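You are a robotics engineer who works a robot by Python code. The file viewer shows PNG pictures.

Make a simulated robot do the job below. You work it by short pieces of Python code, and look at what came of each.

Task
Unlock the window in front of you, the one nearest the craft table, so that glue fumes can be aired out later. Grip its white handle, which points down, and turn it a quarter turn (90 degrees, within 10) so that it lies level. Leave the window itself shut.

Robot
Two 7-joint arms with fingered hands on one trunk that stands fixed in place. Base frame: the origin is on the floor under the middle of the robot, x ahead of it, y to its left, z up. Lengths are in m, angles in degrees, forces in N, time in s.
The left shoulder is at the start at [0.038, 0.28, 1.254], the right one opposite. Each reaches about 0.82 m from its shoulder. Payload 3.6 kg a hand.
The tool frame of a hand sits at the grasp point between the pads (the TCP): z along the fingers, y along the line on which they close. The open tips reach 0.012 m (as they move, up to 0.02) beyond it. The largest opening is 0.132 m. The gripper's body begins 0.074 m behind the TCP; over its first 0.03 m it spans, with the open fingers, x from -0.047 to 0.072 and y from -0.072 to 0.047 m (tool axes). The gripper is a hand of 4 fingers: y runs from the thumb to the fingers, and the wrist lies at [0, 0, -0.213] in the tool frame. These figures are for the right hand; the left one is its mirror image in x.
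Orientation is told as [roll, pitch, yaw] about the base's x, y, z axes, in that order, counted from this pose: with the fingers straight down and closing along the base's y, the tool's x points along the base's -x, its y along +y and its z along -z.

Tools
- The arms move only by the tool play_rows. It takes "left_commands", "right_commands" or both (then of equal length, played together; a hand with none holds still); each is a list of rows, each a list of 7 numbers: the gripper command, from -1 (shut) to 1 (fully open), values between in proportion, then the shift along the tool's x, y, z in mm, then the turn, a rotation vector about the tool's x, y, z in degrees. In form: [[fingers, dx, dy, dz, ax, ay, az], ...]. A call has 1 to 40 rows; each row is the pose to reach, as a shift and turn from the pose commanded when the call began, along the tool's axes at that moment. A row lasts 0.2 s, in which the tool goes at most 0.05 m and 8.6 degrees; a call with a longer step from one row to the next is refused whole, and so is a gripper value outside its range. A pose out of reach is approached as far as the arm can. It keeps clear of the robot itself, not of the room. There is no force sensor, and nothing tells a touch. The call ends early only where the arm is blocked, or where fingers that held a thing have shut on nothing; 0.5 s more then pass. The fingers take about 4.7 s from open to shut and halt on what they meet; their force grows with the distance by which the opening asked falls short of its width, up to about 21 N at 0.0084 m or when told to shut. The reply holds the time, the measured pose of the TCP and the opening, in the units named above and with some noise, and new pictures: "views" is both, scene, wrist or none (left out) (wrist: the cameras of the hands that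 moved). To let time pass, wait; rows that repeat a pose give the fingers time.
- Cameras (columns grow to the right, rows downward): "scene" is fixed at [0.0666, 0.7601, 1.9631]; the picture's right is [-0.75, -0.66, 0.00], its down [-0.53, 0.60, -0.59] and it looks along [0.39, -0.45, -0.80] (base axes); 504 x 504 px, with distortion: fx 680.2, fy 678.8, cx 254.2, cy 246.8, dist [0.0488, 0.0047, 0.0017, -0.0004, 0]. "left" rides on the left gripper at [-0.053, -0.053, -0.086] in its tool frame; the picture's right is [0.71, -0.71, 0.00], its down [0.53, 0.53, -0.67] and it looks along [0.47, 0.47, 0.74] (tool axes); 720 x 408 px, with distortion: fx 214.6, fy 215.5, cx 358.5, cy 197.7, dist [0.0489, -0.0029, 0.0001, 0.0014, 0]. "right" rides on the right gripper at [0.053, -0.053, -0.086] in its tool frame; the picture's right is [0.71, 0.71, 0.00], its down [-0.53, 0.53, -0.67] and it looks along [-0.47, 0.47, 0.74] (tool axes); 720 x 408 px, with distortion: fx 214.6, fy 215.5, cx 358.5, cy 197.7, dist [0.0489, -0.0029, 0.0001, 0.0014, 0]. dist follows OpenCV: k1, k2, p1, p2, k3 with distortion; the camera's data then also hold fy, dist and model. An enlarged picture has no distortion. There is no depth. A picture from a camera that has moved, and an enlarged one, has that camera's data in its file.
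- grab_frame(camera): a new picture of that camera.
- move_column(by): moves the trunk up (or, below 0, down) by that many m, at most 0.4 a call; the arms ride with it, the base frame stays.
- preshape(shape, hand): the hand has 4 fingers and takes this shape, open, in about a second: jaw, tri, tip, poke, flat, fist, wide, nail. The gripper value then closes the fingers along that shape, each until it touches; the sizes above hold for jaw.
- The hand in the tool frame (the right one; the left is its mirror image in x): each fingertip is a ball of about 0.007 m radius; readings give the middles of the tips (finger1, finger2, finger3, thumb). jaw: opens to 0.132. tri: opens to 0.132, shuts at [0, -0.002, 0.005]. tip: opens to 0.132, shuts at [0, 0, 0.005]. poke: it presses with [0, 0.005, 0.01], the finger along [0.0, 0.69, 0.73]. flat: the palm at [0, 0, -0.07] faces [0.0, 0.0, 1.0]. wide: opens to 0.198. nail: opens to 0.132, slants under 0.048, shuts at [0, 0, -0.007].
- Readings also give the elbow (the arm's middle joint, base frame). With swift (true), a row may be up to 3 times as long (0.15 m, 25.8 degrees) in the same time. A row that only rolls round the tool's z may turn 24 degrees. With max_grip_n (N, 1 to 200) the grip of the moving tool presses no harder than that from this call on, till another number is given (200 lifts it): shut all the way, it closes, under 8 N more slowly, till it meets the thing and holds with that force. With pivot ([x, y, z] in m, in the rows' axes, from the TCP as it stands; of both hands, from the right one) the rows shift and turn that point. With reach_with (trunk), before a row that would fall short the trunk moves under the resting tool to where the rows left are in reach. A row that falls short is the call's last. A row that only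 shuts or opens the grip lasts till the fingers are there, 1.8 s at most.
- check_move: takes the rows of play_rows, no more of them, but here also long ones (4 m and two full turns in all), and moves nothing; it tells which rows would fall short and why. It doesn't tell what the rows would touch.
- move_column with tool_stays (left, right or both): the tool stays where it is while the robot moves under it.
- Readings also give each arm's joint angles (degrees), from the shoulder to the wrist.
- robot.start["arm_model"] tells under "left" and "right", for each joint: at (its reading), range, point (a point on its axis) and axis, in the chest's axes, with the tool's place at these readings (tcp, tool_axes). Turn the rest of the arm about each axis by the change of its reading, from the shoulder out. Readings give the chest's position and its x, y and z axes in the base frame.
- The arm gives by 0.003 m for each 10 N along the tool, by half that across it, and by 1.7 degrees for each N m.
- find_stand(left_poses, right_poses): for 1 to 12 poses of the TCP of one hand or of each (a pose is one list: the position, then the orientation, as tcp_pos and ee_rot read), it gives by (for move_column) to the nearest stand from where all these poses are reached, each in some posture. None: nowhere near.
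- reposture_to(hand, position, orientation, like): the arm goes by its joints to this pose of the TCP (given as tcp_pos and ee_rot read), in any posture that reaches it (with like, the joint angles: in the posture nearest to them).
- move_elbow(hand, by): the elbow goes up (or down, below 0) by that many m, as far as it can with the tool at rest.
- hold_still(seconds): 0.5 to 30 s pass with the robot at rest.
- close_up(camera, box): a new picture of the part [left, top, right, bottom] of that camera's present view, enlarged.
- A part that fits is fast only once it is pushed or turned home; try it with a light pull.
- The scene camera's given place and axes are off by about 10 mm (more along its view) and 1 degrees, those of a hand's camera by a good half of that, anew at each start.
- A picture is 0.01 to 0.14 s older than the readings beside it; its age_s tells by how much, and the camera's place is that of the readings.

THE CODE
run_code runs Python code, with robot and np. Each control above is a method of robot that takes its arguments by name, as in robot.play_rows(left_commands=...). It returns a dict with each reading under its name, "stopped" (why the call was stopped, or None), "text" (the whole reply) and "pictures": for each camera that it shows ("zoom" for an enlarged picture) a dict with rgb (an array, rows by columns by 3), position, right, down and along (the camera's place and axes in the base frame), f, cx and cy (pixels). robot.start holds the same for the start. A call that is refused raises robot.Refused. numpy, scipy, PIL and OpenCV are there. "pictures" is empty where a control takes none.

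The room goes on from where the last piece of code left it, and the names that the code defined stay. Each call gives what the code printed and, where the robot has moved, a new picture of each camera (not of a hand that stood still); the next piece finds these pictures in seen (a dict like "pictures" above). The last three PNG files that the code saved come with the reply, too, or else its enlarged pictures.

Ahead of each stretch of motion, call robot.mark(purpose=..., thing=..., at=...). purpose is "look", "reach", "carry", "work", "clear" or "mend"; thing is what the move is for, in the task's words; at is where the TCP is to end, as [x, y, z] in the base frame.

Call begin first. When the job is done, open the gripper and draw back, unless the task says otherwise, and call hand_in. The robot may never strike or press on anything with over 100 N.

Request:
begin()

```text
The code runs in /workdir/runs/start0.
clock: 0.0
left_tcp_pos: [0.3661, 0.3989, 1.1592]
left_ee_rot: [0.0, 0.0, 0.0]
left_finger_gap: 0.1319
left_shape: jaw
left_fingertips: [[-0.0727, -0.0003, 0.0046], [0.0004, 0.0729, 0.0051], [0.073, -0.0002, 0.0052], [-0.0006, -0.0731, 0.0054]]
left_joint angles: [53.1, 87.3, -29.6, 116.1, -76.7, 105.7, -45.4]
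left_elbow: [0.1483, 0.5689, 1.2892]
right_tcp_pos: [0.4194, 0.0213, 1.1597]
right_ee_rot: [0.0, 0.0, 0.0]
right_finger_gap: 0.1318
right_shape: jaw
right_fingertips: [[0.0712, 0.0003, 0.0052], [-0.0007, 0.0724, 0.0046], [-0.072, -0.0003, 0.0049], [-0.0001, -0.0731, 0.0055]]
right_joint angles: [97.8, 21.1, -63.5, 82.3, 96.9, -100.6, -7.8]
right_elbow: [0.347, -0.2547, 1.3177]
trunk travel left (down, up): [-0.522, 0.154]
chest position: [0.0018, 0.0, 1.2447]
chest axes: [[1.0, -0.0001, -0.0078], [0.0001, 1.0, -0.0001], [0.0078, 0.0001, 1.0]]
at 0 s; pictures: scene, right, left
```

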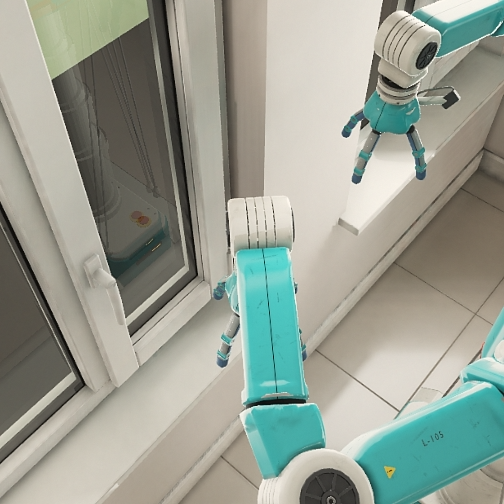

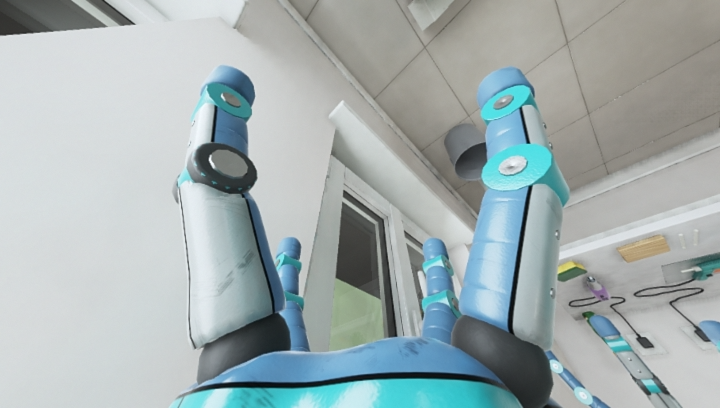

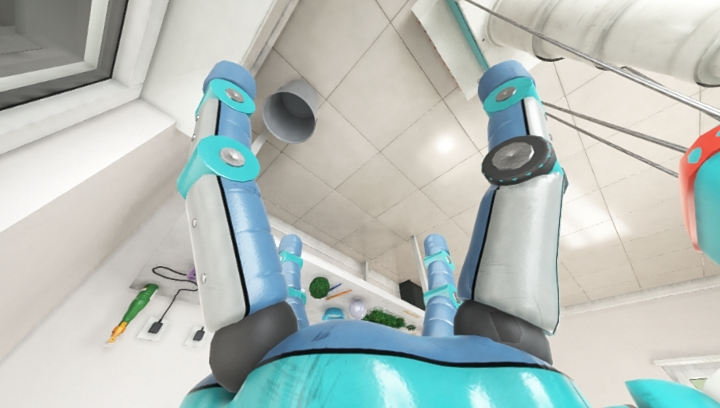

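```python
import json
from PIL import Image
s=robot.start
print(s.keys())
print(s['arm_model'])
for k,p in s['pictures'].items():
    print(k,{a:b for a,b in p.items() if a!='rgb'})
z1=robot.close_up(camera='scene',box=[60,230,160,330])
print(z1['text'])
z2=robot.close_up(camera='scene',box=[0,150,300,450])
for n,z in (('z1',z1),('z2',z2)):
    p=z['pictures']['zoom'];print({a:b for a,b in p.items() if a!='rgb'},p['rgb'].shape)
    Image.fromarray(p['rgb']).save(n+'.png')
Image.fromarray(s['pictures']['scene']['rgb']).resize((1008,1008),Image.LANCZOS).save('sc.png')
```

```text
dict_keys(['stopped', 'text', 'clock', 'left_tcp_pos', 'left_ee_rot', 'left_finger_gap', 'left_shape', 'left_fingertips', 'left_joint angles', 'left_elbow', 'right_tcp_pos', 'right_ee_rot', 'right_finger_gap', 'right_shape', 'right_fingertips', 'right_joint angles', 'right_elbow', 'trunk travel left (down, up)', 'chest position', 'chest axes', 'pictures', 'arm_model'])
{'left': {'at': [53.1, 87.25, -29.65, 116.06, -76.73, 105.71, -45.38], 'range': [[-66.0, 170.0], [-23.0, 147.0], [-147.0, 147.0], [2.0, 144.0], [-164.0, 164.0], [-115.0, 115.0], [-172.0, 172.0]], 'point': [[0.019, 0.2145, 0.0015], [0.035, 0.2802, 0.0092], [0.0605, 0.3699, 0.0169], [0.1461, 0.571, 0.0451], [0.2276, 0.5301, 0.0772], [0.3614, 0.3976, 0.1313], [0.3618, 0.3977, 0.0763]], 'axis': [[0.0002, -0.9553, -0.2956], [0.5998, -0.2364, 0.7644], [-0.2726, -0.9586, -0.0825], [0.357, -0.0212, -0.9338], [-0.6828, 0.6763, -0.2764], [0.7024, 0.7118, 0.0066], [-0.0088, -0.0005, 1.0]], 'slides': [False, False, False, False, False, False, False], 'tcp': [0.3632, 0.3978, -0.0816], 'tool_axes': [[-1.0, -0.0001, -0.0088], [-0.0001, 1.0, 0.0005], [0.0088, 0.0005, -1.0]]}, 'right': {'at': [97.8, 21.12, -63.48, 82.31, 96.94, -100.63, -7.79], 'range':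 [[-66.0, 170.0], [-23.0, 147.0], [-147.0, 147.0], [2.0, 144.0], [-164.0, 164.0], [-115.0, 115.0], [-172.0, 172.0]], 'point': [[0.019, -0.2147, 0.0015], [0.0389, -0.2759, 0.0233], [0.1314, -0.2783, 0.0374], [0.3472, -0.2551, 0.0751], [0.3879, -0.17, 0.0959], [0.4138, 0.0207, 0.1322], [0.4143, 0.0207, 0.0772]], 'axis': [[-0.0002, -0.9554, 0.2955], [0.1366, -0.2927, -0.9464], [0.9883, -0.0255, 0.1505], [-0.1526, -0.1649, 0.9744], [0.1322, 0.9737, 0.1854], [0.9907, -0.1361, 0.0082], [0.0083, -0.0001, -1.0]], 'slides': [False, False, False, False, False, False, False], 'tcp': [0.4156, 0.0207, -0.0807], 'tool_axes': [[-1.0, 0.0005, -0.0083], [0.0005, 1.0, -0.0001], [0.0083, -0.0001, -1.0]]}}
scene {'position': array([0.0666, 0.7601, 1.9631]), 'right': array([-0.752 , -0.6592,  0.    ]), 'down': array([-0.5304,  0.605 , -0.5939]), 'along': array([ 0.3915, -0.4466, -0.8045]), 'f': 680.2, 'cx': 254.2, 'cy': 246.8, 'fy': 678.8, 'dist': array([ 0.0488,  0.0047,  0.0017, -0.0004,  0.    ]), 'model': 'radial', 'age_s': 0.085}
right {'position': array([ 0.3651, -0.0309,  1.2447]), 'right': array([-7.063e-01,  7.079e-01, -3.000e-04]), 'down': array([0.5265, 0.5257, 0.6682]), 'along': array([ 0.4732,  0.4718, -0.744 ]), 'f': 214.6, 'cx': 358.5, 'cy': 197.7, 'fy': 215.5, 'dist': array([ 0.0489, -0.0029,  0.0001,  0.0014,  0.    ]), 'model': 'radial', 'age_s': 0.024}
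left {'position': array([0.4194, 0.3446, 1.2432]), 'right': array([-7.069e-01, -7.073e-01, -6.000e-04]), 'down': array([-0.5266,  0.5256,  0.6683]), 'along': array([-0.4723,  0.4727, -0.7439]), 'f': 214.6, 'cx': 358.5, 'cy': 197.7, 'fy': 215.5, 'dist': array([ 0.0489, -0.0029,  0.0001,  0.0014,  0.    ]), 'model': 'radial', 'age_s': 0.023}
5.04 times; it has an f, cx and cy of its own
{'position': array([0.0666, 0.7601, 1.9631]), 'right': array([-0.752 , -0.6592,  0.    ]), 'down': array([-0.5304,  0.605 , -0.5939]), 'along': array([ 0.3915, -0.4466, -0.8045]), 'f': 3429.0, 'cx': 976.1, 'cy': 84.9, 'age_s': 0.085} (504, 504, 3)
{'position': array([0.0666, 0.7601, 1.9631]), 'right': array([-0.752 , -0.6592,  0.    ]), 'down': array([-0.5304,  0.605 , -0.5939]), 'along': array([ 0.3915, -0.4466, -0.8045]), 'f': 1145.2, 'cx': 425.7, 'cy': 163.1, 'age_s': 0.085} (504, 504, 3)
at 0 s; pictures: z1.png, z2.png, sc.png
```

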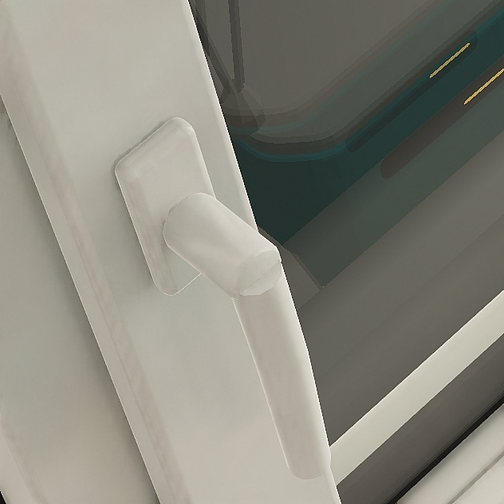

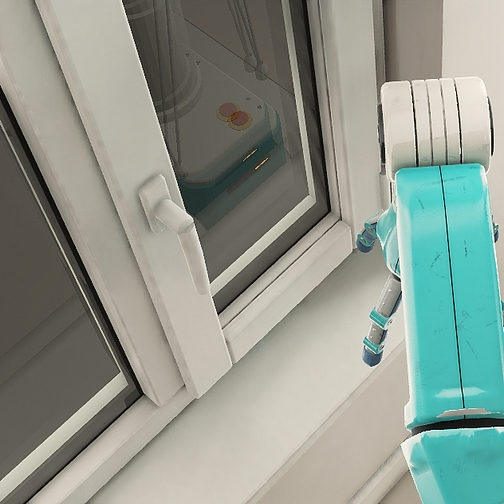

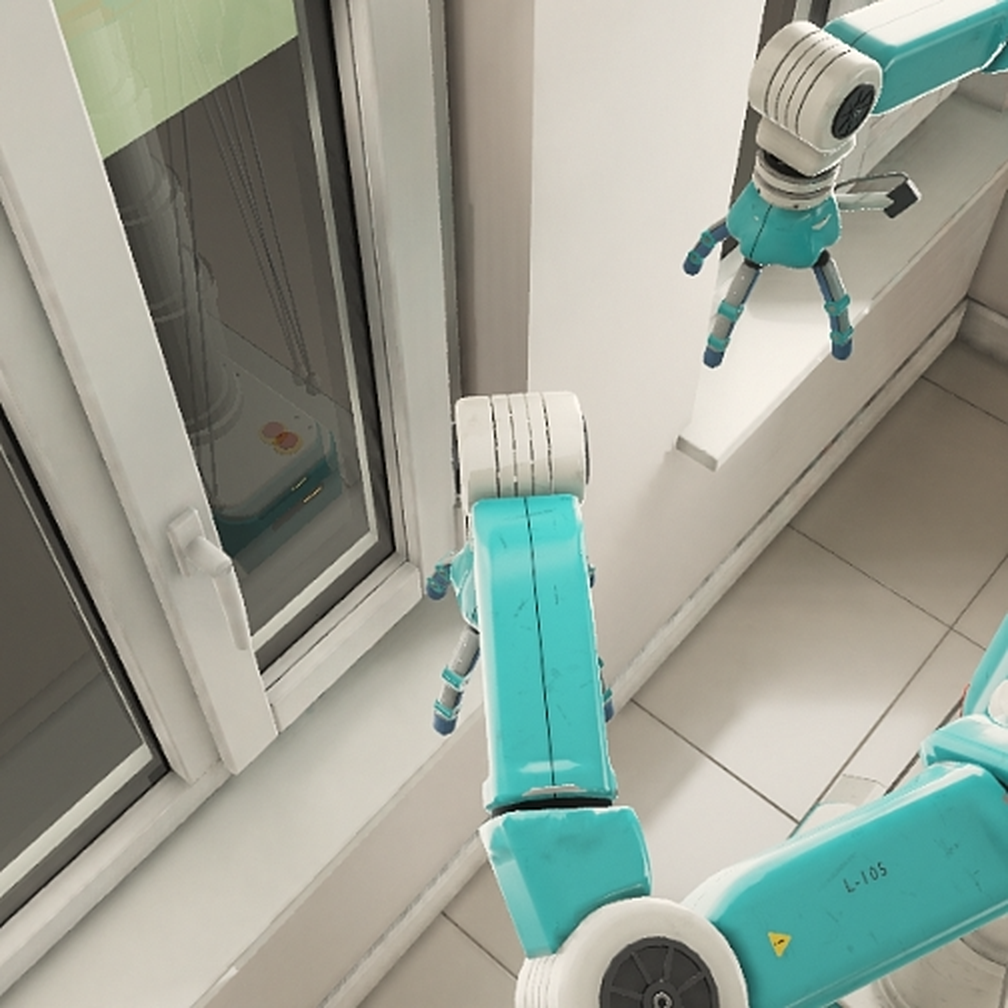

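```python
import cv2
from scipy.spatial.transform import Rotation as Rot
def ray(p,u,v):
    fy=p.get('fy',p['f'])
    K=np.array([[p['f'],0,p['cx']],[0,fy,p['cy']],[0,0,1.]])
    d=np.array(p.get('dist',np.zeros(5)),float)
    x,y=cv2.undistortPointsIter(np.array([[[u,v]]],float),K,d,None,None,(3,100,1e-10))[0,0]
    r=x*np.array(p['right'])+y*np.array(p['down'])+np.array(p['along'])
    return np.array(p['position']),r/np.linalg.norm(r)
def proj(p,X):
    fy=p.get('fy',p['f'])
    K=np.array([[p['f'],0,p['cx']],[0,fy,p['cy']],[0,0,1.]])
    d=np.array(p.get('dist',np.zeros(5)),float)
    X=np.atleast_2d(X)-p['position']
    c=np.stack([X@p['right'],X@p['down'],X@p['along']],1)
    return cv2.projectPoints(c,np.zeros(3),np.zeros(3),K,d)[0][:,0]
def hit(p,u,v,ax,val):
    o,r=ray(p,u,v);return o+r*(val-o[ax])/r[ax]
def tri(*rs):
    A=np.zeros((3,3));b=np.zeros(3)
    for o,r in rs:
        M=np.eye(3)-np.outer(r,r);A+=M;b+=M@o
    X=np.linalg.solve(A,b)
    return X,[np.linalg.norm(np.cross(X-o,r)) for o,r in rs]
def zoom(cam,box,n):
    p=robot.close_up(camera=cam,box=box)['pictures']['zoom'];Image.fromarray(p['rgb']).save(n+'.png');return p
r1=zoom('right',[300,130,500,350],'r1')
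r2=zoom('right',[180,0,400,190],'r2')
l1=zoom('left',[0,0,300,260],'l1')
print(r1['rgb'].shape,r2['rgb'].shape,l1['rgb'].shape)
sc=s['pictures']['scene']
for x in (0.5,0.55,0.6,0.65,0.7): print(hit(sc,111,283,0,x))
```

```text
(411, 720, 3) (411, 720, 3) (411, 720, 3)
[0.5        0.53054342 1.26791541]
[0.55       0.5040602  1.18771414]
[0.6        0.47757697 1.10751287]
[0.65       0.45109375 1.0273116 ]
[0.7        0.42461053 0.94711034]
at 0 s; pictures: r1.png, r2.png, l1.png
```

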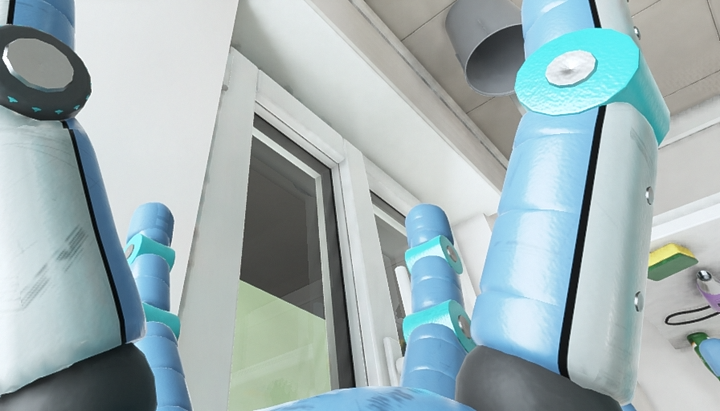

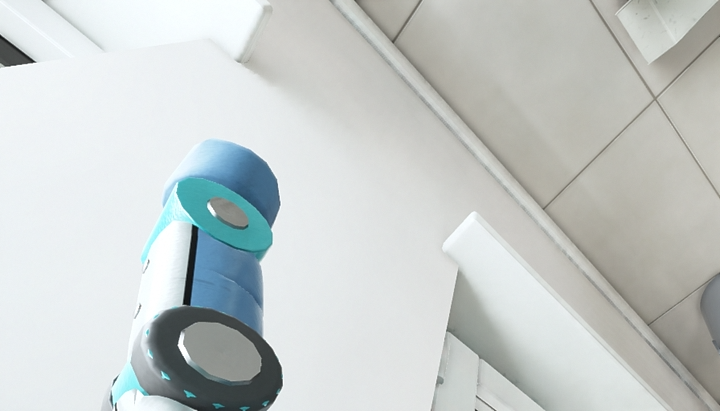

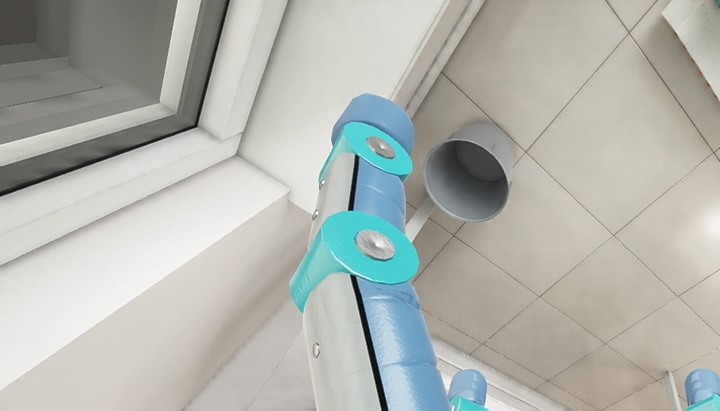

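```python
r3=zoom('right',[380,250,460,330],'r3')
r4=zoom('right',[320,150,430,250],'r4')
rc=s['pictures']['right']
for x in (0.5,0.52,0.55,0.6,0.65,0.7): print(hit(sc,111,283,0,x),proj(r3,hit(z1,258,272,0,x)),proj(r3,hit(z1,308,470,0,x)))
z3=zoom('scene',[80,260,240,420],'z3')
```

```text
Traceback (most recent call last):
  File "code3", line 4, in <module>
    for x in (0.5,0.52,0.55,0.6,0.65,0.7): print(hit(sc,111,283,0,x),proj(r3,hit(z1,258,272,0,x)),proj(r3,hit(z1,308,470,0,x)))
                                                                             ~~~^^^^^^^^^^^^^^^^
  File "code2", line 18, in hit
    o,r=ray(p,u,v);return o+r*(val-o[ax])/r[ax]
        ~~~^^^^^^^
  File "code2", line 4, in ray
    fy=p.get('fy',p['f'])
                  ~^^^^^
KeyError: 'f'
at 0 s; pictures: r3.png, r4.png
```

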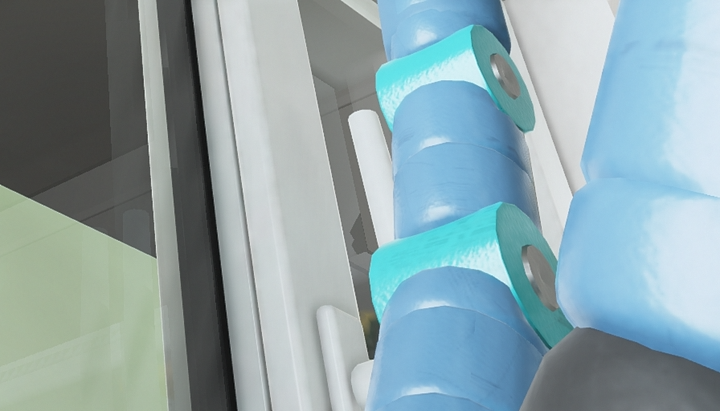

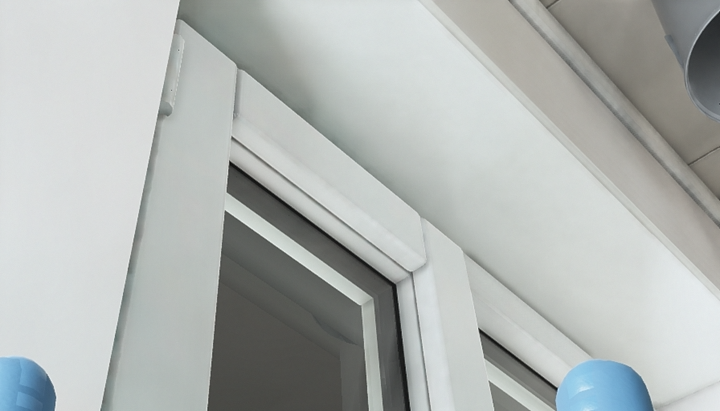

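```python
z1=z1['pictures']['zoom'];z2=z2['pictures']['zoom']
print('tip',tri(ray(z1,310,467),ray(r3,363,115)))
print('plate bottom -y corner', tri(ray(z1,222,262),ray(r3,330,307)))
print('sash joint bottom',tri(ray(z2,232,365),ray(r4,420,215)))
print('sash joint top',tri(ray(z2,223,331),ray(r4,426,261)))
print('sash corner +y',tri(ray(z2,198,398),ray(r4,462,249)))
print('glass corner',tri(ray(z2,331,210),ray(r4,229,162)))
z3=zoom('scene',[80,260,240,420],'z3')
```

```text
tip (array([0.62766839, 0.46583881, 0.94360902]), [np.float64(0.0007210191691011985), np.float64(0.0007210191691012374)])
plate bottom -y corner (array([0.66063873, 0.4571409 , 1.03018802]), [np.float64(0.0022517095020424456), np.float64(0.00225170950204244)])
sash joint bottom (array([0.67181031, 0.43413216, 0.66456558]), [np.float64(0.001850869368215944), np.float64(0.0018508693682158944)])
sash joint top (array([0.67508863, 0.4281056 , 0.73015918]), [np.float64(0.008457000389671522), np.float64(0.008457000389671487)])
sash corner +y (array([0.6698623 , 0.49247119, 0.66726941]), [np.float64(0.0012520880175116798), np.float64(0.001252088017511749)])
glass corner (array([0.69182218, 0.22565204, 0.75362706]), [np.float64(0.004584396308576938), np.float64(0.004584396308576769)])
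at 0 s; pictures: z3.png
```

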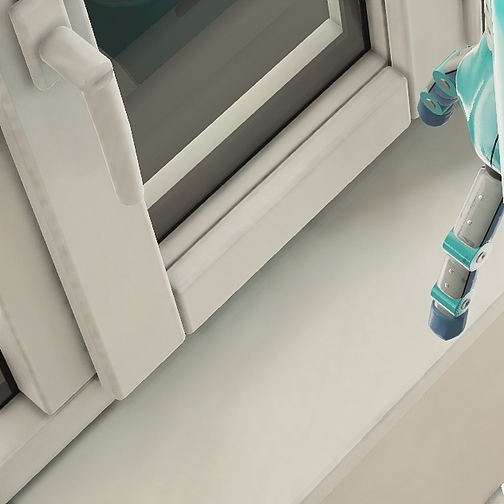

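```python
np.set_printoptions(precision=4,suppress=True)
# wall direction
a=hit(z3,186,336,2,0.665);b=hit(z3,411,124,2,0.665);print(a,b,np.degrees(np.arctan2(*(a-b)[:2])))
a=hit(r4,180,21,2,0.665);b=hit(r4,462,249,2,0.665);print(a,b,np.degrees(np.arctan2(*(b-a)[:2])))
a=hit(r4,420,0,2,0.64);b=hit(r4,719,294,2,0.64);print(a,b,np.degrees(np.arctan2(*(b-a)[:2])))
a=hit(sc,117,484,2,0.64);b=hit(sc,232,365,2,0.64);c=hit(sc,358,231,2,0.64);d=hit(sc,500,80,2,0.64);print(a,b,c,d)
print('sill corner', hit(r2,474,211,2,0.64),hit(r2,444,246,2,0.64),hit(r2,458,265,2,0.64))
print('2nd sill',tri(ray(r2,268,5),ray(sc,358,230.5)),tri(ray(r2,240,60),ray(sc,340,218.5)))
for n,(u,v) in dict(tl=(119,163),tr=(184,117),bl=(168,293)).items(): print(n,hit(z1,u,v,0,0.661))
print('neck base',hit(z1,190,222,0,0.661))
for x in (0.615,0.62,0.625,0.63): print('neck end',hit(z1,259,273,0,x))
print('lever edges',hit(z1,262,385,0,0.627),hit(z1,305,365,0,0.627),hit(z1,287,465,0,0.627),hit(z1,329,455,0,0.627))
print('sash edges',hit(z1,187,0,0,0.671),hit(z1,250,210,0,0.671),hit(z1,88,275,0,0.671),hit(z1,180,500,0,0.671))
```

```text
[0.6737 0.4329 0.665 ] [0.6752 0.2137 0.665 ] -0.39623202642490557
[0.669  0.1537 0.665 ] [0.6696 0.4941 0.665 ] 0.10737194363103403
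[0.5388 0.2793 0.64  ] [0.5388 0.7527 0.64  ] 0.00022902175696317678
[0.5359 0.6218 0.64  ] [0.5387 0.2936 0.64  ] [ 0.5506 -0.179   0.64  ] [ 0.5708 -0.906   0.64  ]
sill corner [0.5323 0.076  0.64  ] [0.5901 0.0776 0.64  ] [0.5963 0.1062 0.64  ]
2nd sill (array([ 0.5439, -0.1864,  0.632 ]), [np.float64(0.010156089166962059), np.float64(0.010156089166962097)]) (array([ 0.6038, -0.1894,  0.627 ]), [np.float64(0.008431672040389067), np.float64(0.008431672040389067)])
tl [0.661  0.4793 1.1061]
tr [0.661  0.4538 1.1037]
bl [0.661  0.4781 1.0319]
neck base [0.661  0.463  1.0559]
neck end [0.615  0.4693 1.0797]
neck end [0.62   0.4667 1.0717]
neck end [0.625  0.464  1.0636]
neck end [0.63   0.4614 1.0556]
lever edges [0.627  0.4737 1.0064] [0.627  0.4567 0.9981] [0.627  0.4739 0.955 ] [0.627  0.4578 0.9408]
sash edges [0.671  0.4359 1.1368] [0.671  0.436  1.0234] [0.671  0.4971 1.0542] [0.671  0.4948 0.9077]
at 0 s; pictures: none, as the robot has not moved
```

```python
R0=np.diag([-1.,1,-1])
def Rof(e): return Rot.from_euler('xyz',e,degrees=True).as_matrix()@R0
def eof(R): return Rot.from_matrix(R@R0.T).as_euler('xyz',degrees=True)
def Rx(a): return Rot.from_euler('x',a,degrees=True).as_matrix()
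def row(g,P,R,P0,Rs): return [float(g)]+list(map(float,Rs.T@(P-P0)*1000))+list(map(float,Rot.from_matrix(Rs.T@R).as_rotvec(degrees=True)))
Pc=np.array(s['left_tcp_pos']);Rc=Rof(s['left_ee_rot'])
Rf=Rof([0,-90,0]);Rg=Rx(45)@Rf
print(Rg,'cam',Rg@np.array([-.053,-.053,-.086]))
piv=np.array([0.631,0.466,1.068]);L=0.08
G=piv+[0,0,-L];pre=G+[-0.085,0,0]
print('lever end dir',Rx(-90)@[0,0,-1])
rv=Rot.from_matrix(Rc.T@Rg).as_rotvec();print(np.degrees(np.linalg.norm(rv)))
def ease(n,ramp=3):
    v=np.array([min(1,(i+1)/(ramp+1),(n-i)/(ramp+1)) for i in range(n)]);return np.cumsum(v)/v.sum()
ts=ease(16)
rows1=[row(1-0.7*t,Pc+(pre-Pc)*t,Rc@Rot.from_rotvec(rv*t).as_matrix(),Pc,Rc) for t in ts]
rest=[row(0.3,G,Rg,Pc,Rc)]+[row(-1,piv+Rx(-a)@[0,0,-L],Rx(-a)@Rg,Pc,Rc) for a in range(10,91,10)]
rest.append(row(0.3,piv+Rx(-90)@[0,0,-L]+[-0.13,0,0],Rx(-90)@Rg,Pc,Rc))
c=robot.check_move(left_commands=rows1+rest);print(c)
```

```text
[[-0.      0.      1.    ]
 [ 0.7071  0.7071  0.    ]
 [-0.7071  0.7071 -0.    ]] cam [-0.086 -0.075  0.   ]
lever end dir [ 0. -1. -0.]
98.4210581181494
{'stopped': None, 'text': 'every row is in reach\nleft fingertips at the last pose, as now bent (base frame): [[0.505, 0.437, 1.121], [0.505, 0.437, 1.017], [0.505, 0.333, 1.017], [0.505, 0.333, 1.12]]', 'every row is in reach': '', 'left fingertips at the last pose, as now bent (base frame)': [[0.505, 0.437, 1.121], [0.505, 0.437, 1.017], [0.505, 0.333, 1.017], [0.505, 0.333, 1.12]], 'pictures': {}}
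at 0 s; pictures: scene
```

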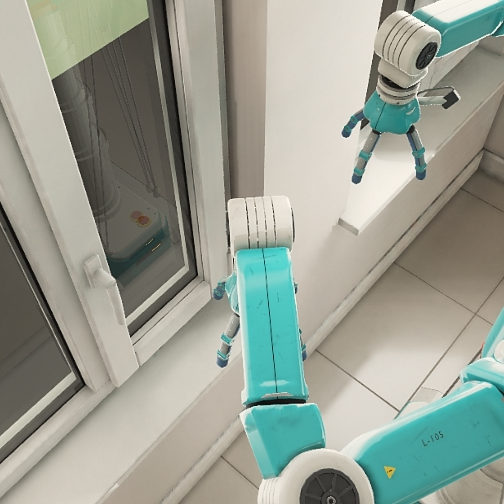

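```python
robot.mark(purpose='reach',thing='white window handle',at=G.tolist())
r=robot.play_rows(left_commands=rows1)
print(r['text'])
Pc,Rc=pre.copy(),Rg.copy()
```

```text
clock: 4.8
left_tcp_pos: [0.5443, 0.4664, 0.9883]
left_ee_rot: [90.1, -45.2, -90.1]
left_finger_gap: 0.0852
left_shape: jaw
left_fingertips: [[-0.0491, 0.0, 0.0051], [0.0, 0.0487, 0.0047], [0.0488, 0.0007, 0.0055], [0.0001, -0.049, 0.0044]]
left_joint angles: [-1.1, 32.5, 3.7, 97.0, -149.7, 6.5, -132.4]
left_elbow: [0.0452, 0.4506, 0.9837]
right_tcp_pos: [0.4192, 0.021, 1.1599]
right_ee_rot: [0.0, 0.1, 0.0]
right_finger_gap: 0.1318
right_shape: jaw
right_fingertips: [[0.0712, 0.0003, 0.0052], [-0.0007, 0.0724, 0.0046], [-0.072, -0.0003, 0.0049], [-0.0001, -0.0731, 0.0055]]
right_joint angles: [97.7, 21.1, -63.3, 82.3, 96.9, -100.8, -7.8]
right_elbow: [0.347, -0.2547, 1.3177]
left joints allow a turn about the tool's z of: [50.0, -280.0]
trunk travel left (down, up): [-0.522, 0.154]
chest position: [0.0017, 0.0, 1.2444]
chest axes: [[1.0, -0.0002, -0.0077], [0.0002, 1.0, -0.0001], [0.0077, 0.0001, 1.0]]
at 5 s; pictures: scene, left
```

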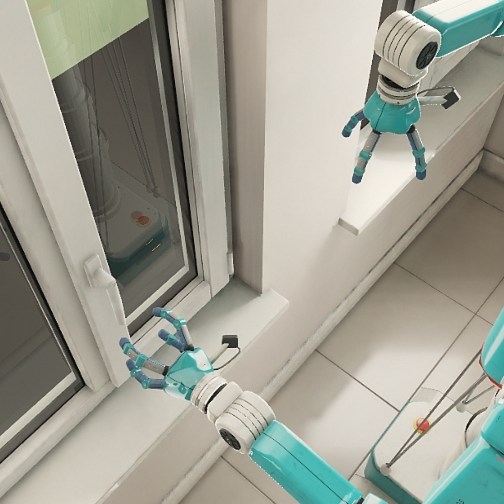

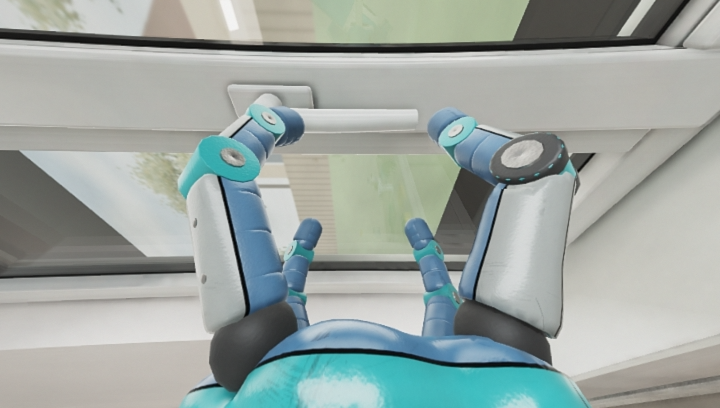

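```python
l2=zoom('left',[215,50,435,170],'l2')
print({a:b for a,b in l2.items() if a!='rgb'})
z4=zoom('scene',[70,240,230,400],'z4')
P=np.array(r['left_tcp_pos']);R=Rof(r['left_ee_rot'])
tips=np.array(r['left_fingertips'])@R.T+P
print(tips,proj(z4,tips),proj(seen['left'],tips))
r5=zoom('right',[370,230,490,340],'r5')
```

```text
{'position': array([0.4589, 0.3907, 0.99  ]), 'right': array([-0.0015, -0.0043, -1.    ]), 'down': array([-0.6669,  0.7452, -0.0023]), 'along': array([ 0.7452,  0.6669, -0.004 ]), 'f': 712.7, 'cx': 467.8, 'cy': 489.5, 'age_s': 0.049}
[[0.5493 0.4318 1.0231]
 [0.549  0.501  1.0226]
 [0.5499 0.5013 0.9542]
 [0.5487 0.4317 0.9537]] [[291.1941 225.0383]
 [191.2701 316.5199]
 [208.787  379.5169]
 [306.1595 292.7716]] [[281.9857 129.2968]
 [307.6088 231.5739]
 [412.129  231.0634]
 [441.381  130.0645]]
at 5 s; pictures: l2.png, z4.png, r5.png
```

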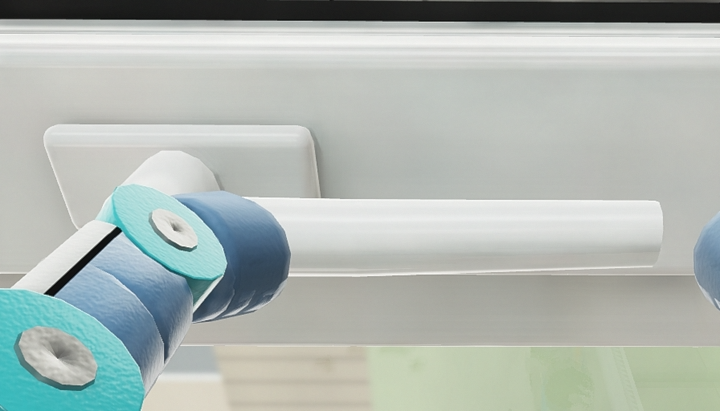

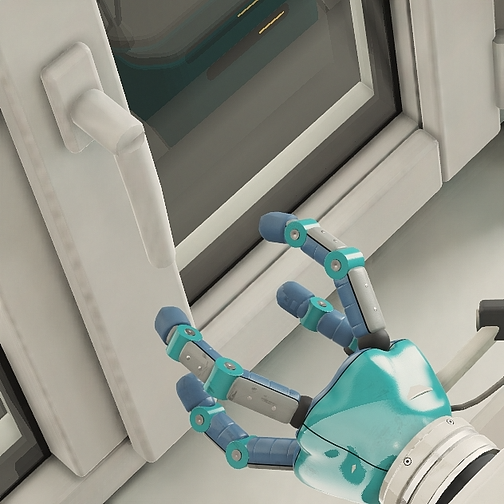

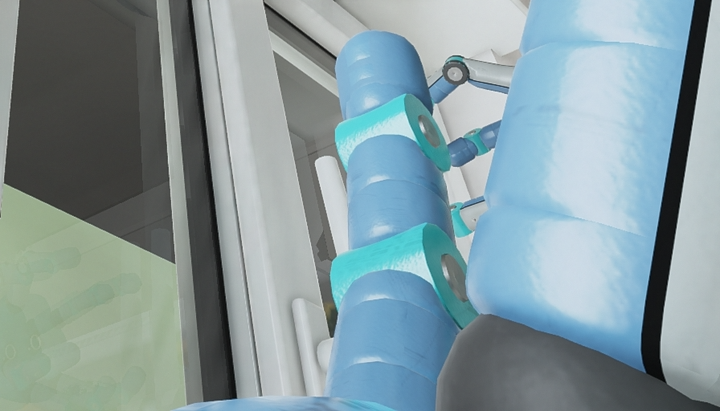

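```python
l3=zoom('left',[250,90,480,260],'l3')
l4=zoom('left',[500,0,720,180],'l4')
z5=zoom('scene',[330,90,440,200],'z5')
Pr=np.array(r['right_tcp_pos']);Rr=Rof(r['right_ee_rot'])
tipsr=np.array(r['right_fingertips'])@Rr.T+Pr
print(proj(z5,tipsr),proj(l3,tips),proj(r5,tips),proj(rc,tipsr))
tips0=np.array(s['left_fingertips'])@R0.T+np.array(s['left_tcp_pos'])
print(proj(z3,tips0),proj(s['pictures']['left'],tips0))
print(proj(l4,np.array([[0.6718,0.434,0.665],[0.670,0.4925,0.667],[0.673,0.434,0.73]])))
```

```text
[[441.6055 386.498 ]
 [153.2368 400.0733]
 [111.346  195.294 ]
 [385.7146 182.2224]] [[159.2337  94.4755]
 [220.7642 342.3371]
 [475.9962 340.9649]
 [545.7132  96.7981]] [[436.8888 215.6103]
 [494.7989 252.1784]
 [456.7758 150.6939]
 [403.4832 108.7852]] [[488.6664  86.9797]
 [429.2047 247.2717]
 [283.3081 245.9019]
 [216.564   82.592 ]]
[[454.9141 102.1414]
 [464.6677 311.5451]
 [710.0691 296.3691]
 [683.4516  89.5196]] [[219.5782  87.1368]
 [284.5444 248.6118]
 [431.512  248.3928]
 [494.4489  84.9017]]
[[756.7663 151.6117]
 [603.9219 303.4336]
 [576.4534 150.019 ]]
at 5 s; pictures: l3.png, l4.png, z5.png
```

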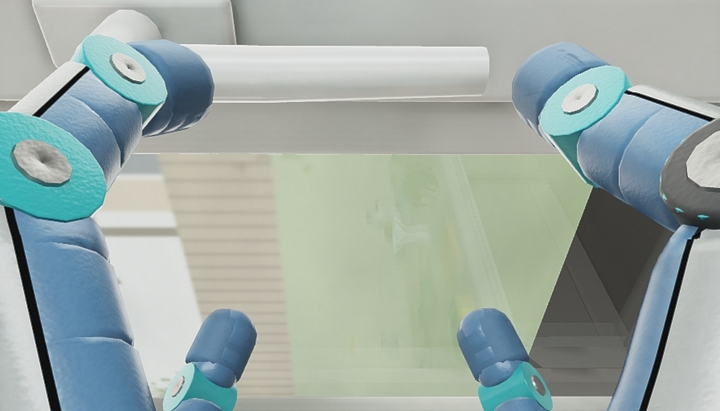

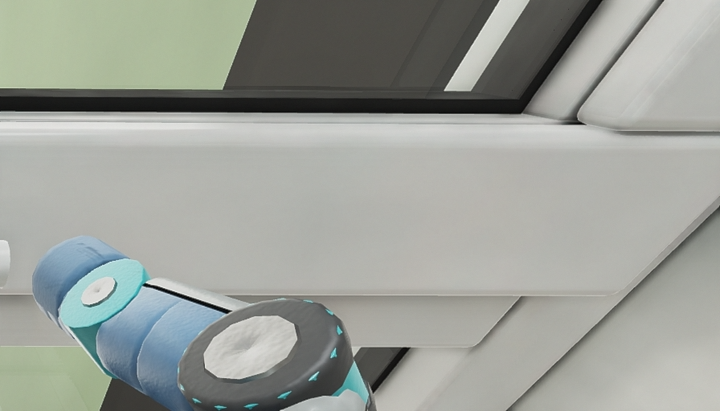

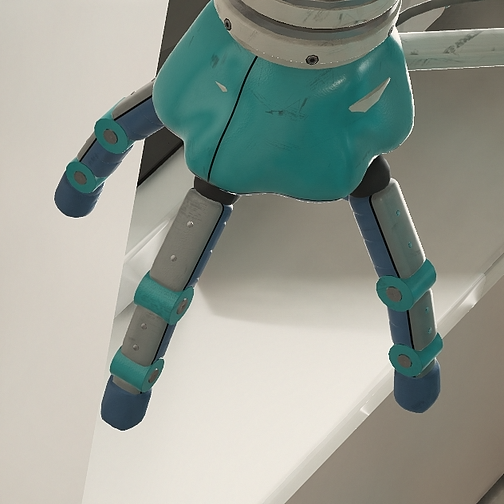

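```python
from scipy.optimize import least_squares
lc0=s['pictures']['left']
def corr(p,d):
    A=np.stack([p['right'],p['down'],p['along']],1)
    B=A@Rot.from_rotvec(d[3:]).as_matrix()
    q=dict(p);q.update(position=p['position']+A@d[:3],right=B[:,0],down=B[:,1],along=B[:,2]);return q
known=[(0,z4,tips[0],(275,226)),(0,z4,tips[1],(170,321)),(0,z4,tips[2],(190,388)),(0,z4,tips[3],(291,296)),
(0,z5,tipsr[0],(417,391)),(0,z5,tipsr[1],(124,408)),(0,z5,tipsr[2],(76,198)),
(0,z3,tips0[0],(436,110)),(0,z3,tips0[1],(447,322)),
(1,l3,tips[0],(174,84)),(1,l3,tips[1],(228,335)),(1,l3,tips[2],(486,335)),(1,l3,tips[3],(555,85)),
(1,lc0,tips0[0],(228,83)),(1,lc0,tips0[1],(290,245)),(1,lc0,tips0[2],(435,245)),(1,lc0,tips0[3],(504,82)),
(2,rc,tipsr[0],(502,88)),(2,rc,tipsr[1],(434,249)),(2,rc,tipsr[2],(289,248)),(2,rc,tipsr[3],(228,87)),
(2,r5,tips[2],(458,153))]
pts={'tip':[(0,z1,(310,467)),(2,r3,(363,115)),(1,l2,(657,234))],
'pb':[(2,r3,(327,308)),(1,l2,(309,140))],
'pt':[(0,z1,(186,118)),(1,l2,(45,140))],
'sc':[(0,z3,(121,399)),(2,r4,(462,249)),(1,l4,(614,294))],
'sj':[(0,z3,(185,336)),(2,r4,(420,215))],
'gl':[(0,z3,(371,49)),(2,r4,(229,161))]}
del pts['gl']
names=list(pts)
# lines along a base axis: (cam,pic,p,q,axis)
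lines=[(1,l4,(0,109),(520,113),2),(1,l2,(215,345),(719,347),2),(1,l4,(614,294),(719,195),1),(1,l4,(524,112),(602,0),1),
(1,l1,(0,265),(236,154),2),(1,l1,(0,197),(196,126),2),(1,l1,(196,126),(229,0),1),(1,l1,(525,151),(630,33),None),
(2,r4,(420,0),(719,294),1),(2,r4,(236,67),(208,410),2),(2,r4,(179,0),(101,410),2),(2,r3,(297,0),(368,355),2),(2,r4,(229,161),(397,285),1),
(0,z3,(186,336),(411,124),1),(0,z2,(112,0),(232,363),2),(0,sc,(267,0),(264,195),2),(0,sc,(117,484),(232,365),1)]
lines=[l for l in lines if l[4] is not None]
def res(x):
    D=x[:18].reshape(3,6);X=x[18:].reshape(-1,3);o=[]
    o+=list(D[0]/np.array([.007,.007,.012,.012,.012,.012]))
    for c in (1,2): o+=list(D[c]/np.array([.004,.004,.006,.007,.007,.007]))
    for c,p,Y,uv in known:
        a,b=ray(corr(p,D[c]),*uv);o+=list(np.cross(Y-a,b)/0.002)
    for n,Y in zip(names,X):
        for c,p,uv in pts[n]:
            a,b=ray(corr(p,D[c]),*uv);o+=list(np.cross(Y-a,b)/0.0015)
    for c,p,u,v,ax in lines:
        q=corr(p,D[c]);a=ray(q,*u)[1];b=ray(q,*v)[1];n=np.cross(a,b)
        o.append(n[ax]/(1.5/p['f']))
    return np.array(o)
x0=np.r_[np.zeros(18),np.concatenate([tri(*[ray(p,*uv) for c,p,uv in pts[n]])[0] for n in names])]
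print(x0[18:].reshape(-1,3))
f=least_squares(res,x0,x_scale=0.01,diff_step=None)
D=f.x[:18].reshape(3,6);print(D,f.cost,f.fun[-len(lines):])
sd=np.sqrt(np.diag(np.linalg.inv(f.jac.T@f.jac)))
for n,Y,e in zip(names,f.x[18:].reshape(-1,3),sd[18:].reshape(-1,3)):print(n,Y,e)
Z1=corr(z1,D[0]);L2=corr(l2,D[1]);xp=f.x[18:].reshape(-1,3)[1:3,0].mean()
for n,(u,v) in dict(tl=(119,163),tr=(184,117),bl=(168,293),l=(140,225),r=(207,180)).items(): print(n,hit(Z1,u,v,0,xp))
print('neck',hit(L2,172,185,0,xp))
for x in (0.615,0.62,0.625,0.63): print('neck end',hit(Z1,259,273,0,x))
for uv in [(300,198),(300,276),(650,201),(650,267)]: print(hit(L2,*uv,0,0.627))
```

```text
[[0.6282 0.4633 0.9435]
 [0.6605 0.4487 1.033 ]
 [0.6626 0.4505 1.1013]
 [0.6701 0.491  0.6668]
 [0.6718 0.4337 0.6652]]
[[ 0.0096 -0.0071 -0.0009 -0.0045 -0.0002  0.0057]
 [-0.0027  0.0017 -0.0018  0.0003  0.0013 -0.0004]
 [-0.0035 -0.0013  0.     -0.0004  0.0031 -0.0019]] 13.902139781825733 [ 0.2505  0.072   0.6842 -0.6273 -0.2488 -0.6815  0.2524  0.7734  0.1951
 -0.4241  0.0746 -0.0209  0.0461 -1.8971  0.2296 -0.1783]
tip [0.6237 0.4584 0.9464] [0.0016 0.0013 0.0015]
pb [0.6598 0.448  1.0341] [0.0024 0.002  0.0014]
pt [0.6568 0.4461 1.1032] [0.0018 0.0013 0.0017]
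sc [0.6661 0.4871 0.6709] [0.002  0.0016 0.0033]
sj [0.6676 0.4282 0.669 ] [0.0021 0.0017 0.0035]
tl [0.6583 0.4701 1.1056]
tr [0.6583 0.4445 1.1028]
bl [0.6583 0.4694 1.031 ]
l [0.6583 0.4705 1.0719]
r [0.6583 0.4437 1.0674]
neck [0.6583 0.4594 1.0732]
neck end [0.615  0.4589 1.0743]
neck end [0.62   0.4563 1.0662]
neck end [0.625  0.4537 1.0581]
neck end [0.63  0.451 1.05 ]
[0.627  0.4516 1.0315]
[0.627  0.471  1.0344]
[0.627  0.4519 0.9491]
[0.627  0.4682 0.9462]
at 5 s; pictures: none, as the robot has not moved
```

```python
piv=np.array([0.6215,0.4585,1.0685]);L=0.078
G=piv+[0,0,-L]
Pc=np.array([0.545,0.4662,0.9882])
rows=[row(0.3-0.35*t,Pc+(G-Pc)*np.array([t,min(1,1.4*t),min(1,1.4*t)]),Rg,Pc,Rc) for t in ease(7,2)]
robot.mark(purpose='reach',thing='white window handle',at=G.tolist())
r=robot.play_rows(left_commands=rows);print(r['text']);Pc=G.copy()
l5=zoom('left',[220,100,500,260],'l5');z6=zoom('scene',[70,240,180,350],'z6')
P=np.array(r['left_tcp_pos']);R=Rof(r['left_ee_rot']);tips=np.array(r['left_fingertips'])@R.T+P
print(proj(corr(l5,D[1]),np.array([[0.6237,0.4584,0.9464],[0.6237,0.4584,0.99],[0.6237,0.4584,1.03]])),proj(corr(l5,D[1]),tips))
```

```text
clock: 6.7
left_tcp_pos: [0.6216, 0.4572, 0.9921]
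left_ee_rot: [90.0, -45.2, -90.1]
left_finger_gap: 0.063
left_shape: jaw
left_fingertips: [[-0.0367, 0.0001, 0.005], [0.0003, 0.0387, 0.0047], [0.0372, -0.0003, 0.0048], [-0.0003, -0.0376, 0.0047]]
left_joint angles: [12.6, 32.1, -0.7, 82.4, -149.8, 4.9, -133.1]
left_elbow: [0.1184, 0.4442, 0.9945]
right_tcp_pos: [0.4193, 0.0209, 1.1598]
right_ee_rot: [0.0, 0.1, 0.0]
right_finger_gap: 0.1318
right_shape: jaw
right_fingertips: [[0.0712, 0.0003, 0.0052], [-0.0007, 0.0724, 0.0046], [-0.072, -0.0003, 0.0049], [-0.0001, -0.0731, 0.0055]]
right_joint angles: [97.7, 21.1, -63.3, 82.3, 96.9, -100.8, -7.8]
right_elbow: [0.3502, -0.255, 1.3166]
left joints allow a turn about the tool's z of: [50.0, -360.0]
trunk travel left (down, up): [-0.522, 0.154]
chest position: [0.0018, -0.0001, 1.2444]
chest axes: [[1.0, -0.0001, -0.0078], [0.0001, 1.0, 0.0], [0.0078, 0.0, 1.0]]
[[589.5269 239.7096]
 [382.4493 239.4562]
 [191.9532 239.223 ]] [[231.5302 116.3205]
 [259.5335 314.039 ]
 [479.1716 309.3085]
 [521.3807 112.2071]]
at 7 s; pictures: scene, left, l5.png, z6.png
```

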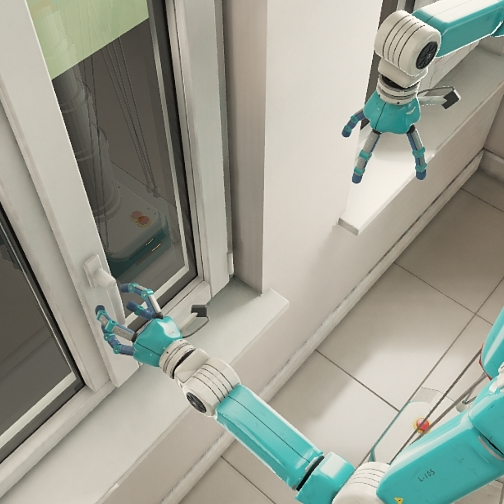

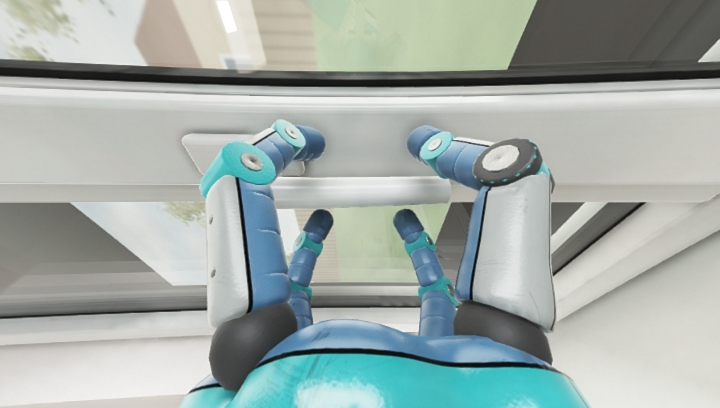

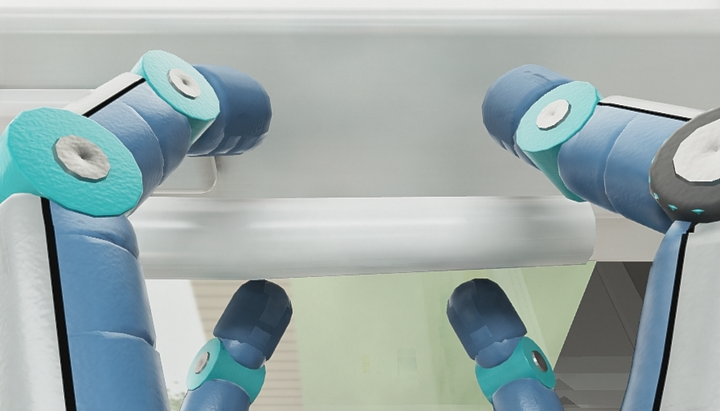

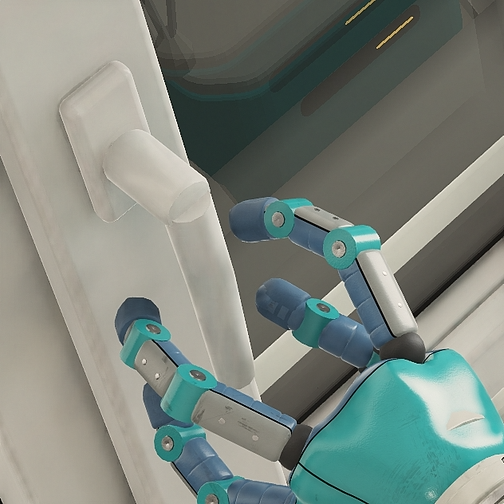

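```python
r=robot.play_rows(left_commands=[[-1,0,0,0,0,0,0]]);print(r['text'])
l6=zoom('left',[220,100,500,260],'l6');z7=zoom('scene',[70,240,180,350],'z7')
```

```text
clock: 9.6
left_tcp_pos: [0.6307, 0.4562, 0.9912]
left_ee_rot: [90.0, -45.3, -90.1]
left_finger_gap: 0.0211
left_shape: jaw
left_fingertips: [[-0.0079, -0.0001, -0.0003], [0.0005, 0.0066, 0.0014], [0.0069, -0.0004, 0.001], [-0.0004, -0.0104, 0.0009]]
left_joint angles: [14.0, 32.1, -1.1, 80.9, -149.7, 4.6, -133.0]
left_elbow: [0.1266, 0.4418, 0.9993]
right_tcp_pos: [0.4195, 0.0201, 1.158]
right_ee_rot: [0.0, 0.2, 0.1]
right_finger_gap: 0.1318
right_shape: jaw
right_fingertips: [[0.0712, 0.0003, 0.0052], [-0.0007, 0.0724, 0.0046], [-0.072, -0.0003, 0.0049], [-0.0001, -0.0731, 0.0055]]
right_joint angles: [97.7, 21.1, -63.3, 82.5, 96.9, -100.8, -7.7]
right_elbow: [0.3495, -0.2551, 1.3174]
left joints allow a turn about the tool's z of: [50.0, -360.0]
trunk travel left (down, up): [-0.522, 0.154]
chest position: [0.0061, 0.0004, 1.2455]
chest axes: [[0.9999, -0.0001, -0.0109], [0.0001, 1.0, 0.0], [0.0109, 0.0, 0.9999]]
at 10 s; pictures: scene, left, l6.png, z7.png
```

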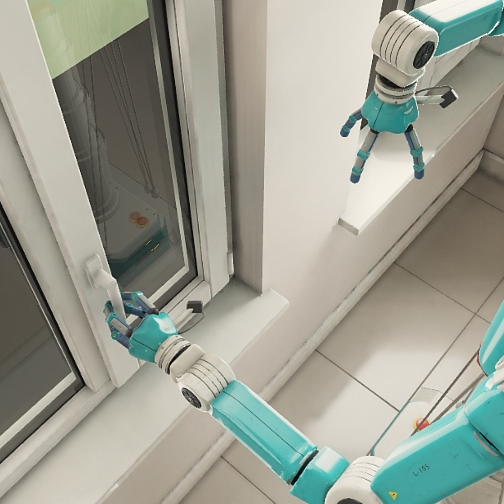

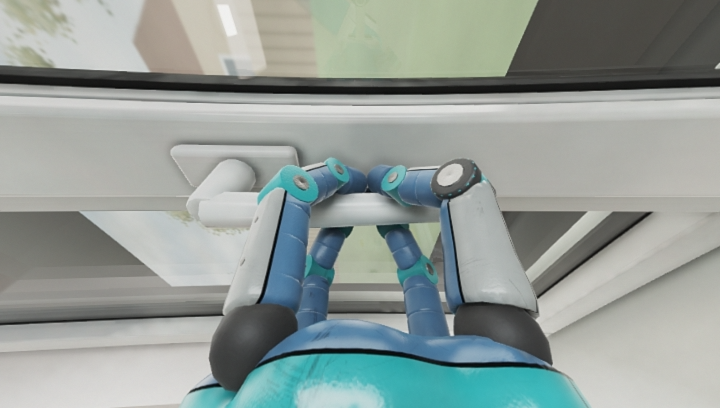

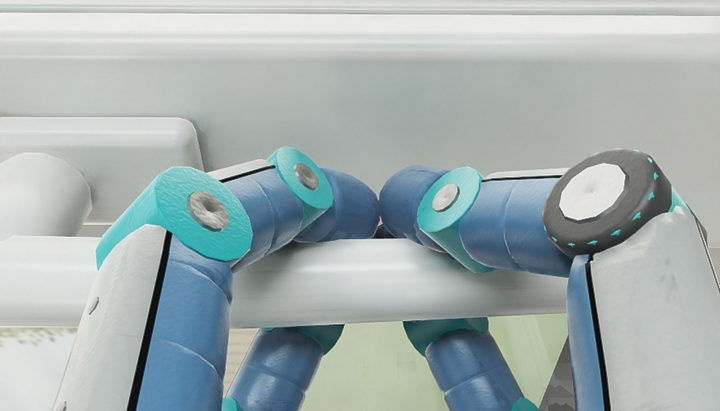

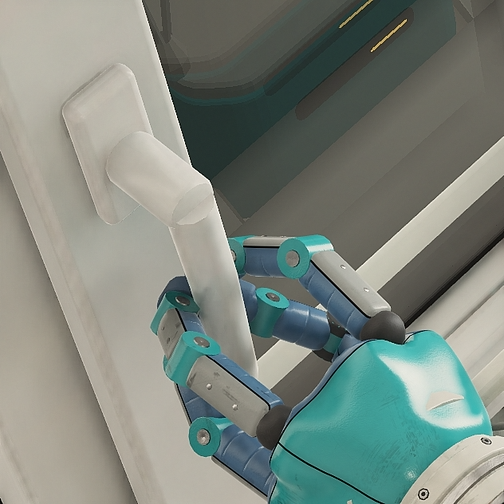

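```python
L6=corr(l6,D[1]);L5=corr(l5,D[1])
print(hit(L6,370,281,1,0.458),hit(L5,370,236,1,0.458),hit(L2,470,236,1,0.458))
print('plate corner',tri(ray(L6,190,129),ray(L2,308,138)),hit(L6,190,129,1,0.4465),hit(L2,308,138,1,0.4465))
l7=zoom('left',[150,120,330,240],'l7');L7=corr(l7,D[1])
print(proj(L7,np.array([[0.658,0.458,1.0685],[0.617,0.458,1.0685]])))
piv2=np.array([0.6325,0.458,1.0685])
off=Pc-piv2;off[0]=0
rows=[row(-1,piv2+Rx(-a)@off,Rx(-a)@Rg,Pc,Rc) for a in range(0,91,5)]
print(robot.check_move(left_commands=rows)['text'])
```

```text
[0.6203 0.458  0.9923] [0.6243 0.458  0.9926] [0.6209 0.458  0.9915]
plate corner (array([0.6607, 0.4479, 1.0344]), [np.float64(0.00017932785603297992), np.float64(0.00017932785603299236)]) [0.6581 0.4465 1.0334] [0.6558 0.4465 1.0336]
[[354.5379 158.8169]
 [237.9804 319.6631]]
every row is in reach
left fingertips at the last pose, as now bent (base frame): [[0.633, 0.384, 1.074], [0.634, 0.383, 1.065], [0.634, 0.374, 1.064], [0.634, 0.371, 1.077]]
at 10 s; pictures: scene, l7.png
```

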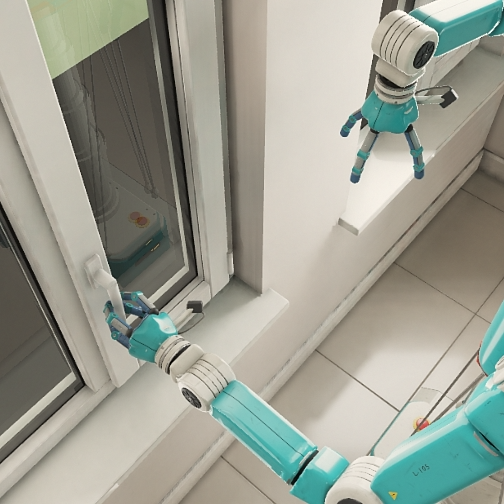

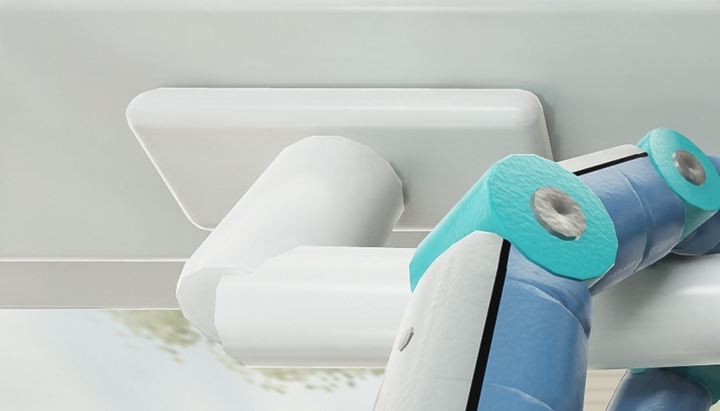

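```python
piv=np.array([0.634,0.4585,1.0693]);off=Pc-piv;off[0]=0
def pose(a,x=None):
    p=piv+Rx(-a)@off
    if x is not None:p[0]=x
    return p,Rx(-a)@Rg
robot.mark(purpose='work',thing='white window handle',at=pose(90)[0].tolist())
rows=[row(-1,*pose(a,x),Pc,Rc) for a,x in [(0,.627),(1.5,.632),(4.5,.634),(8.5,.634),(12.5,.634),(15,.634)]]
r=robot.play_rows(left_commands=rows);print(r['text']);Pc,Rc=pose(15);print(Pc,eof(Rc))
z8=zoom('scene',[70,240,180,350],'z8')
```

```text
clock: 11.1
left_tcp_pos: [0.6355, 0.4465, 0.9925]
left_ee_rot: [89.8, -59.2, -89.4]
left_finger_gap: 0.0149
left_shape: jaw
left_fingertips: [[-0.0057, -0.0001, 0.0015], [0.0001, 0.0035, 0.0024], [0.0061, 0.0, 0.002], [-0.0003, -0.0072, 0.0008]]
left_joint angles: [15.0, 27.9, 1.8, 81.2, -145.2, 7.1, -128.3]
left_elbow: [0.1337, 0.423, 0.9885]
right_tcp_pos: [0.4192, 0.0208, 1.1592]
right_ee_rot: [-0.1, 0.1, 0.1]
right_finger_gap: 0.1318
right_shape: jaw
right_fingertips: [[0.0712, 0.0003, 0.0052], [-0.0007, 0.0724, 0.0046], [-0.072, -0.0003, 0.0049], [-0.0001, -0.0731, 0.0055]]
right_joint angles: [97.7, 21.1, -63.3, 82.3, 96.9, -100.8, -7.8]
right_elbow: [0.3485, -0.2568, 1.3156]
left joints allow a turn about the tool's z of: [60.0, -260.0]
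trunk travel left (down, up): [-0.522, 0.154]
chest position: [0.0031, 0.0025, 1.2445]
chest axes: [[1.0, 0.0, -0.0086], [0.0, 1.0, -0.0017], [0.0086, 0.0017, 1.0]]
[0.634  0.4381 0.9932] [ 90. -60. -90.]
at 11 s; pictures: scene, left, z8.png
```

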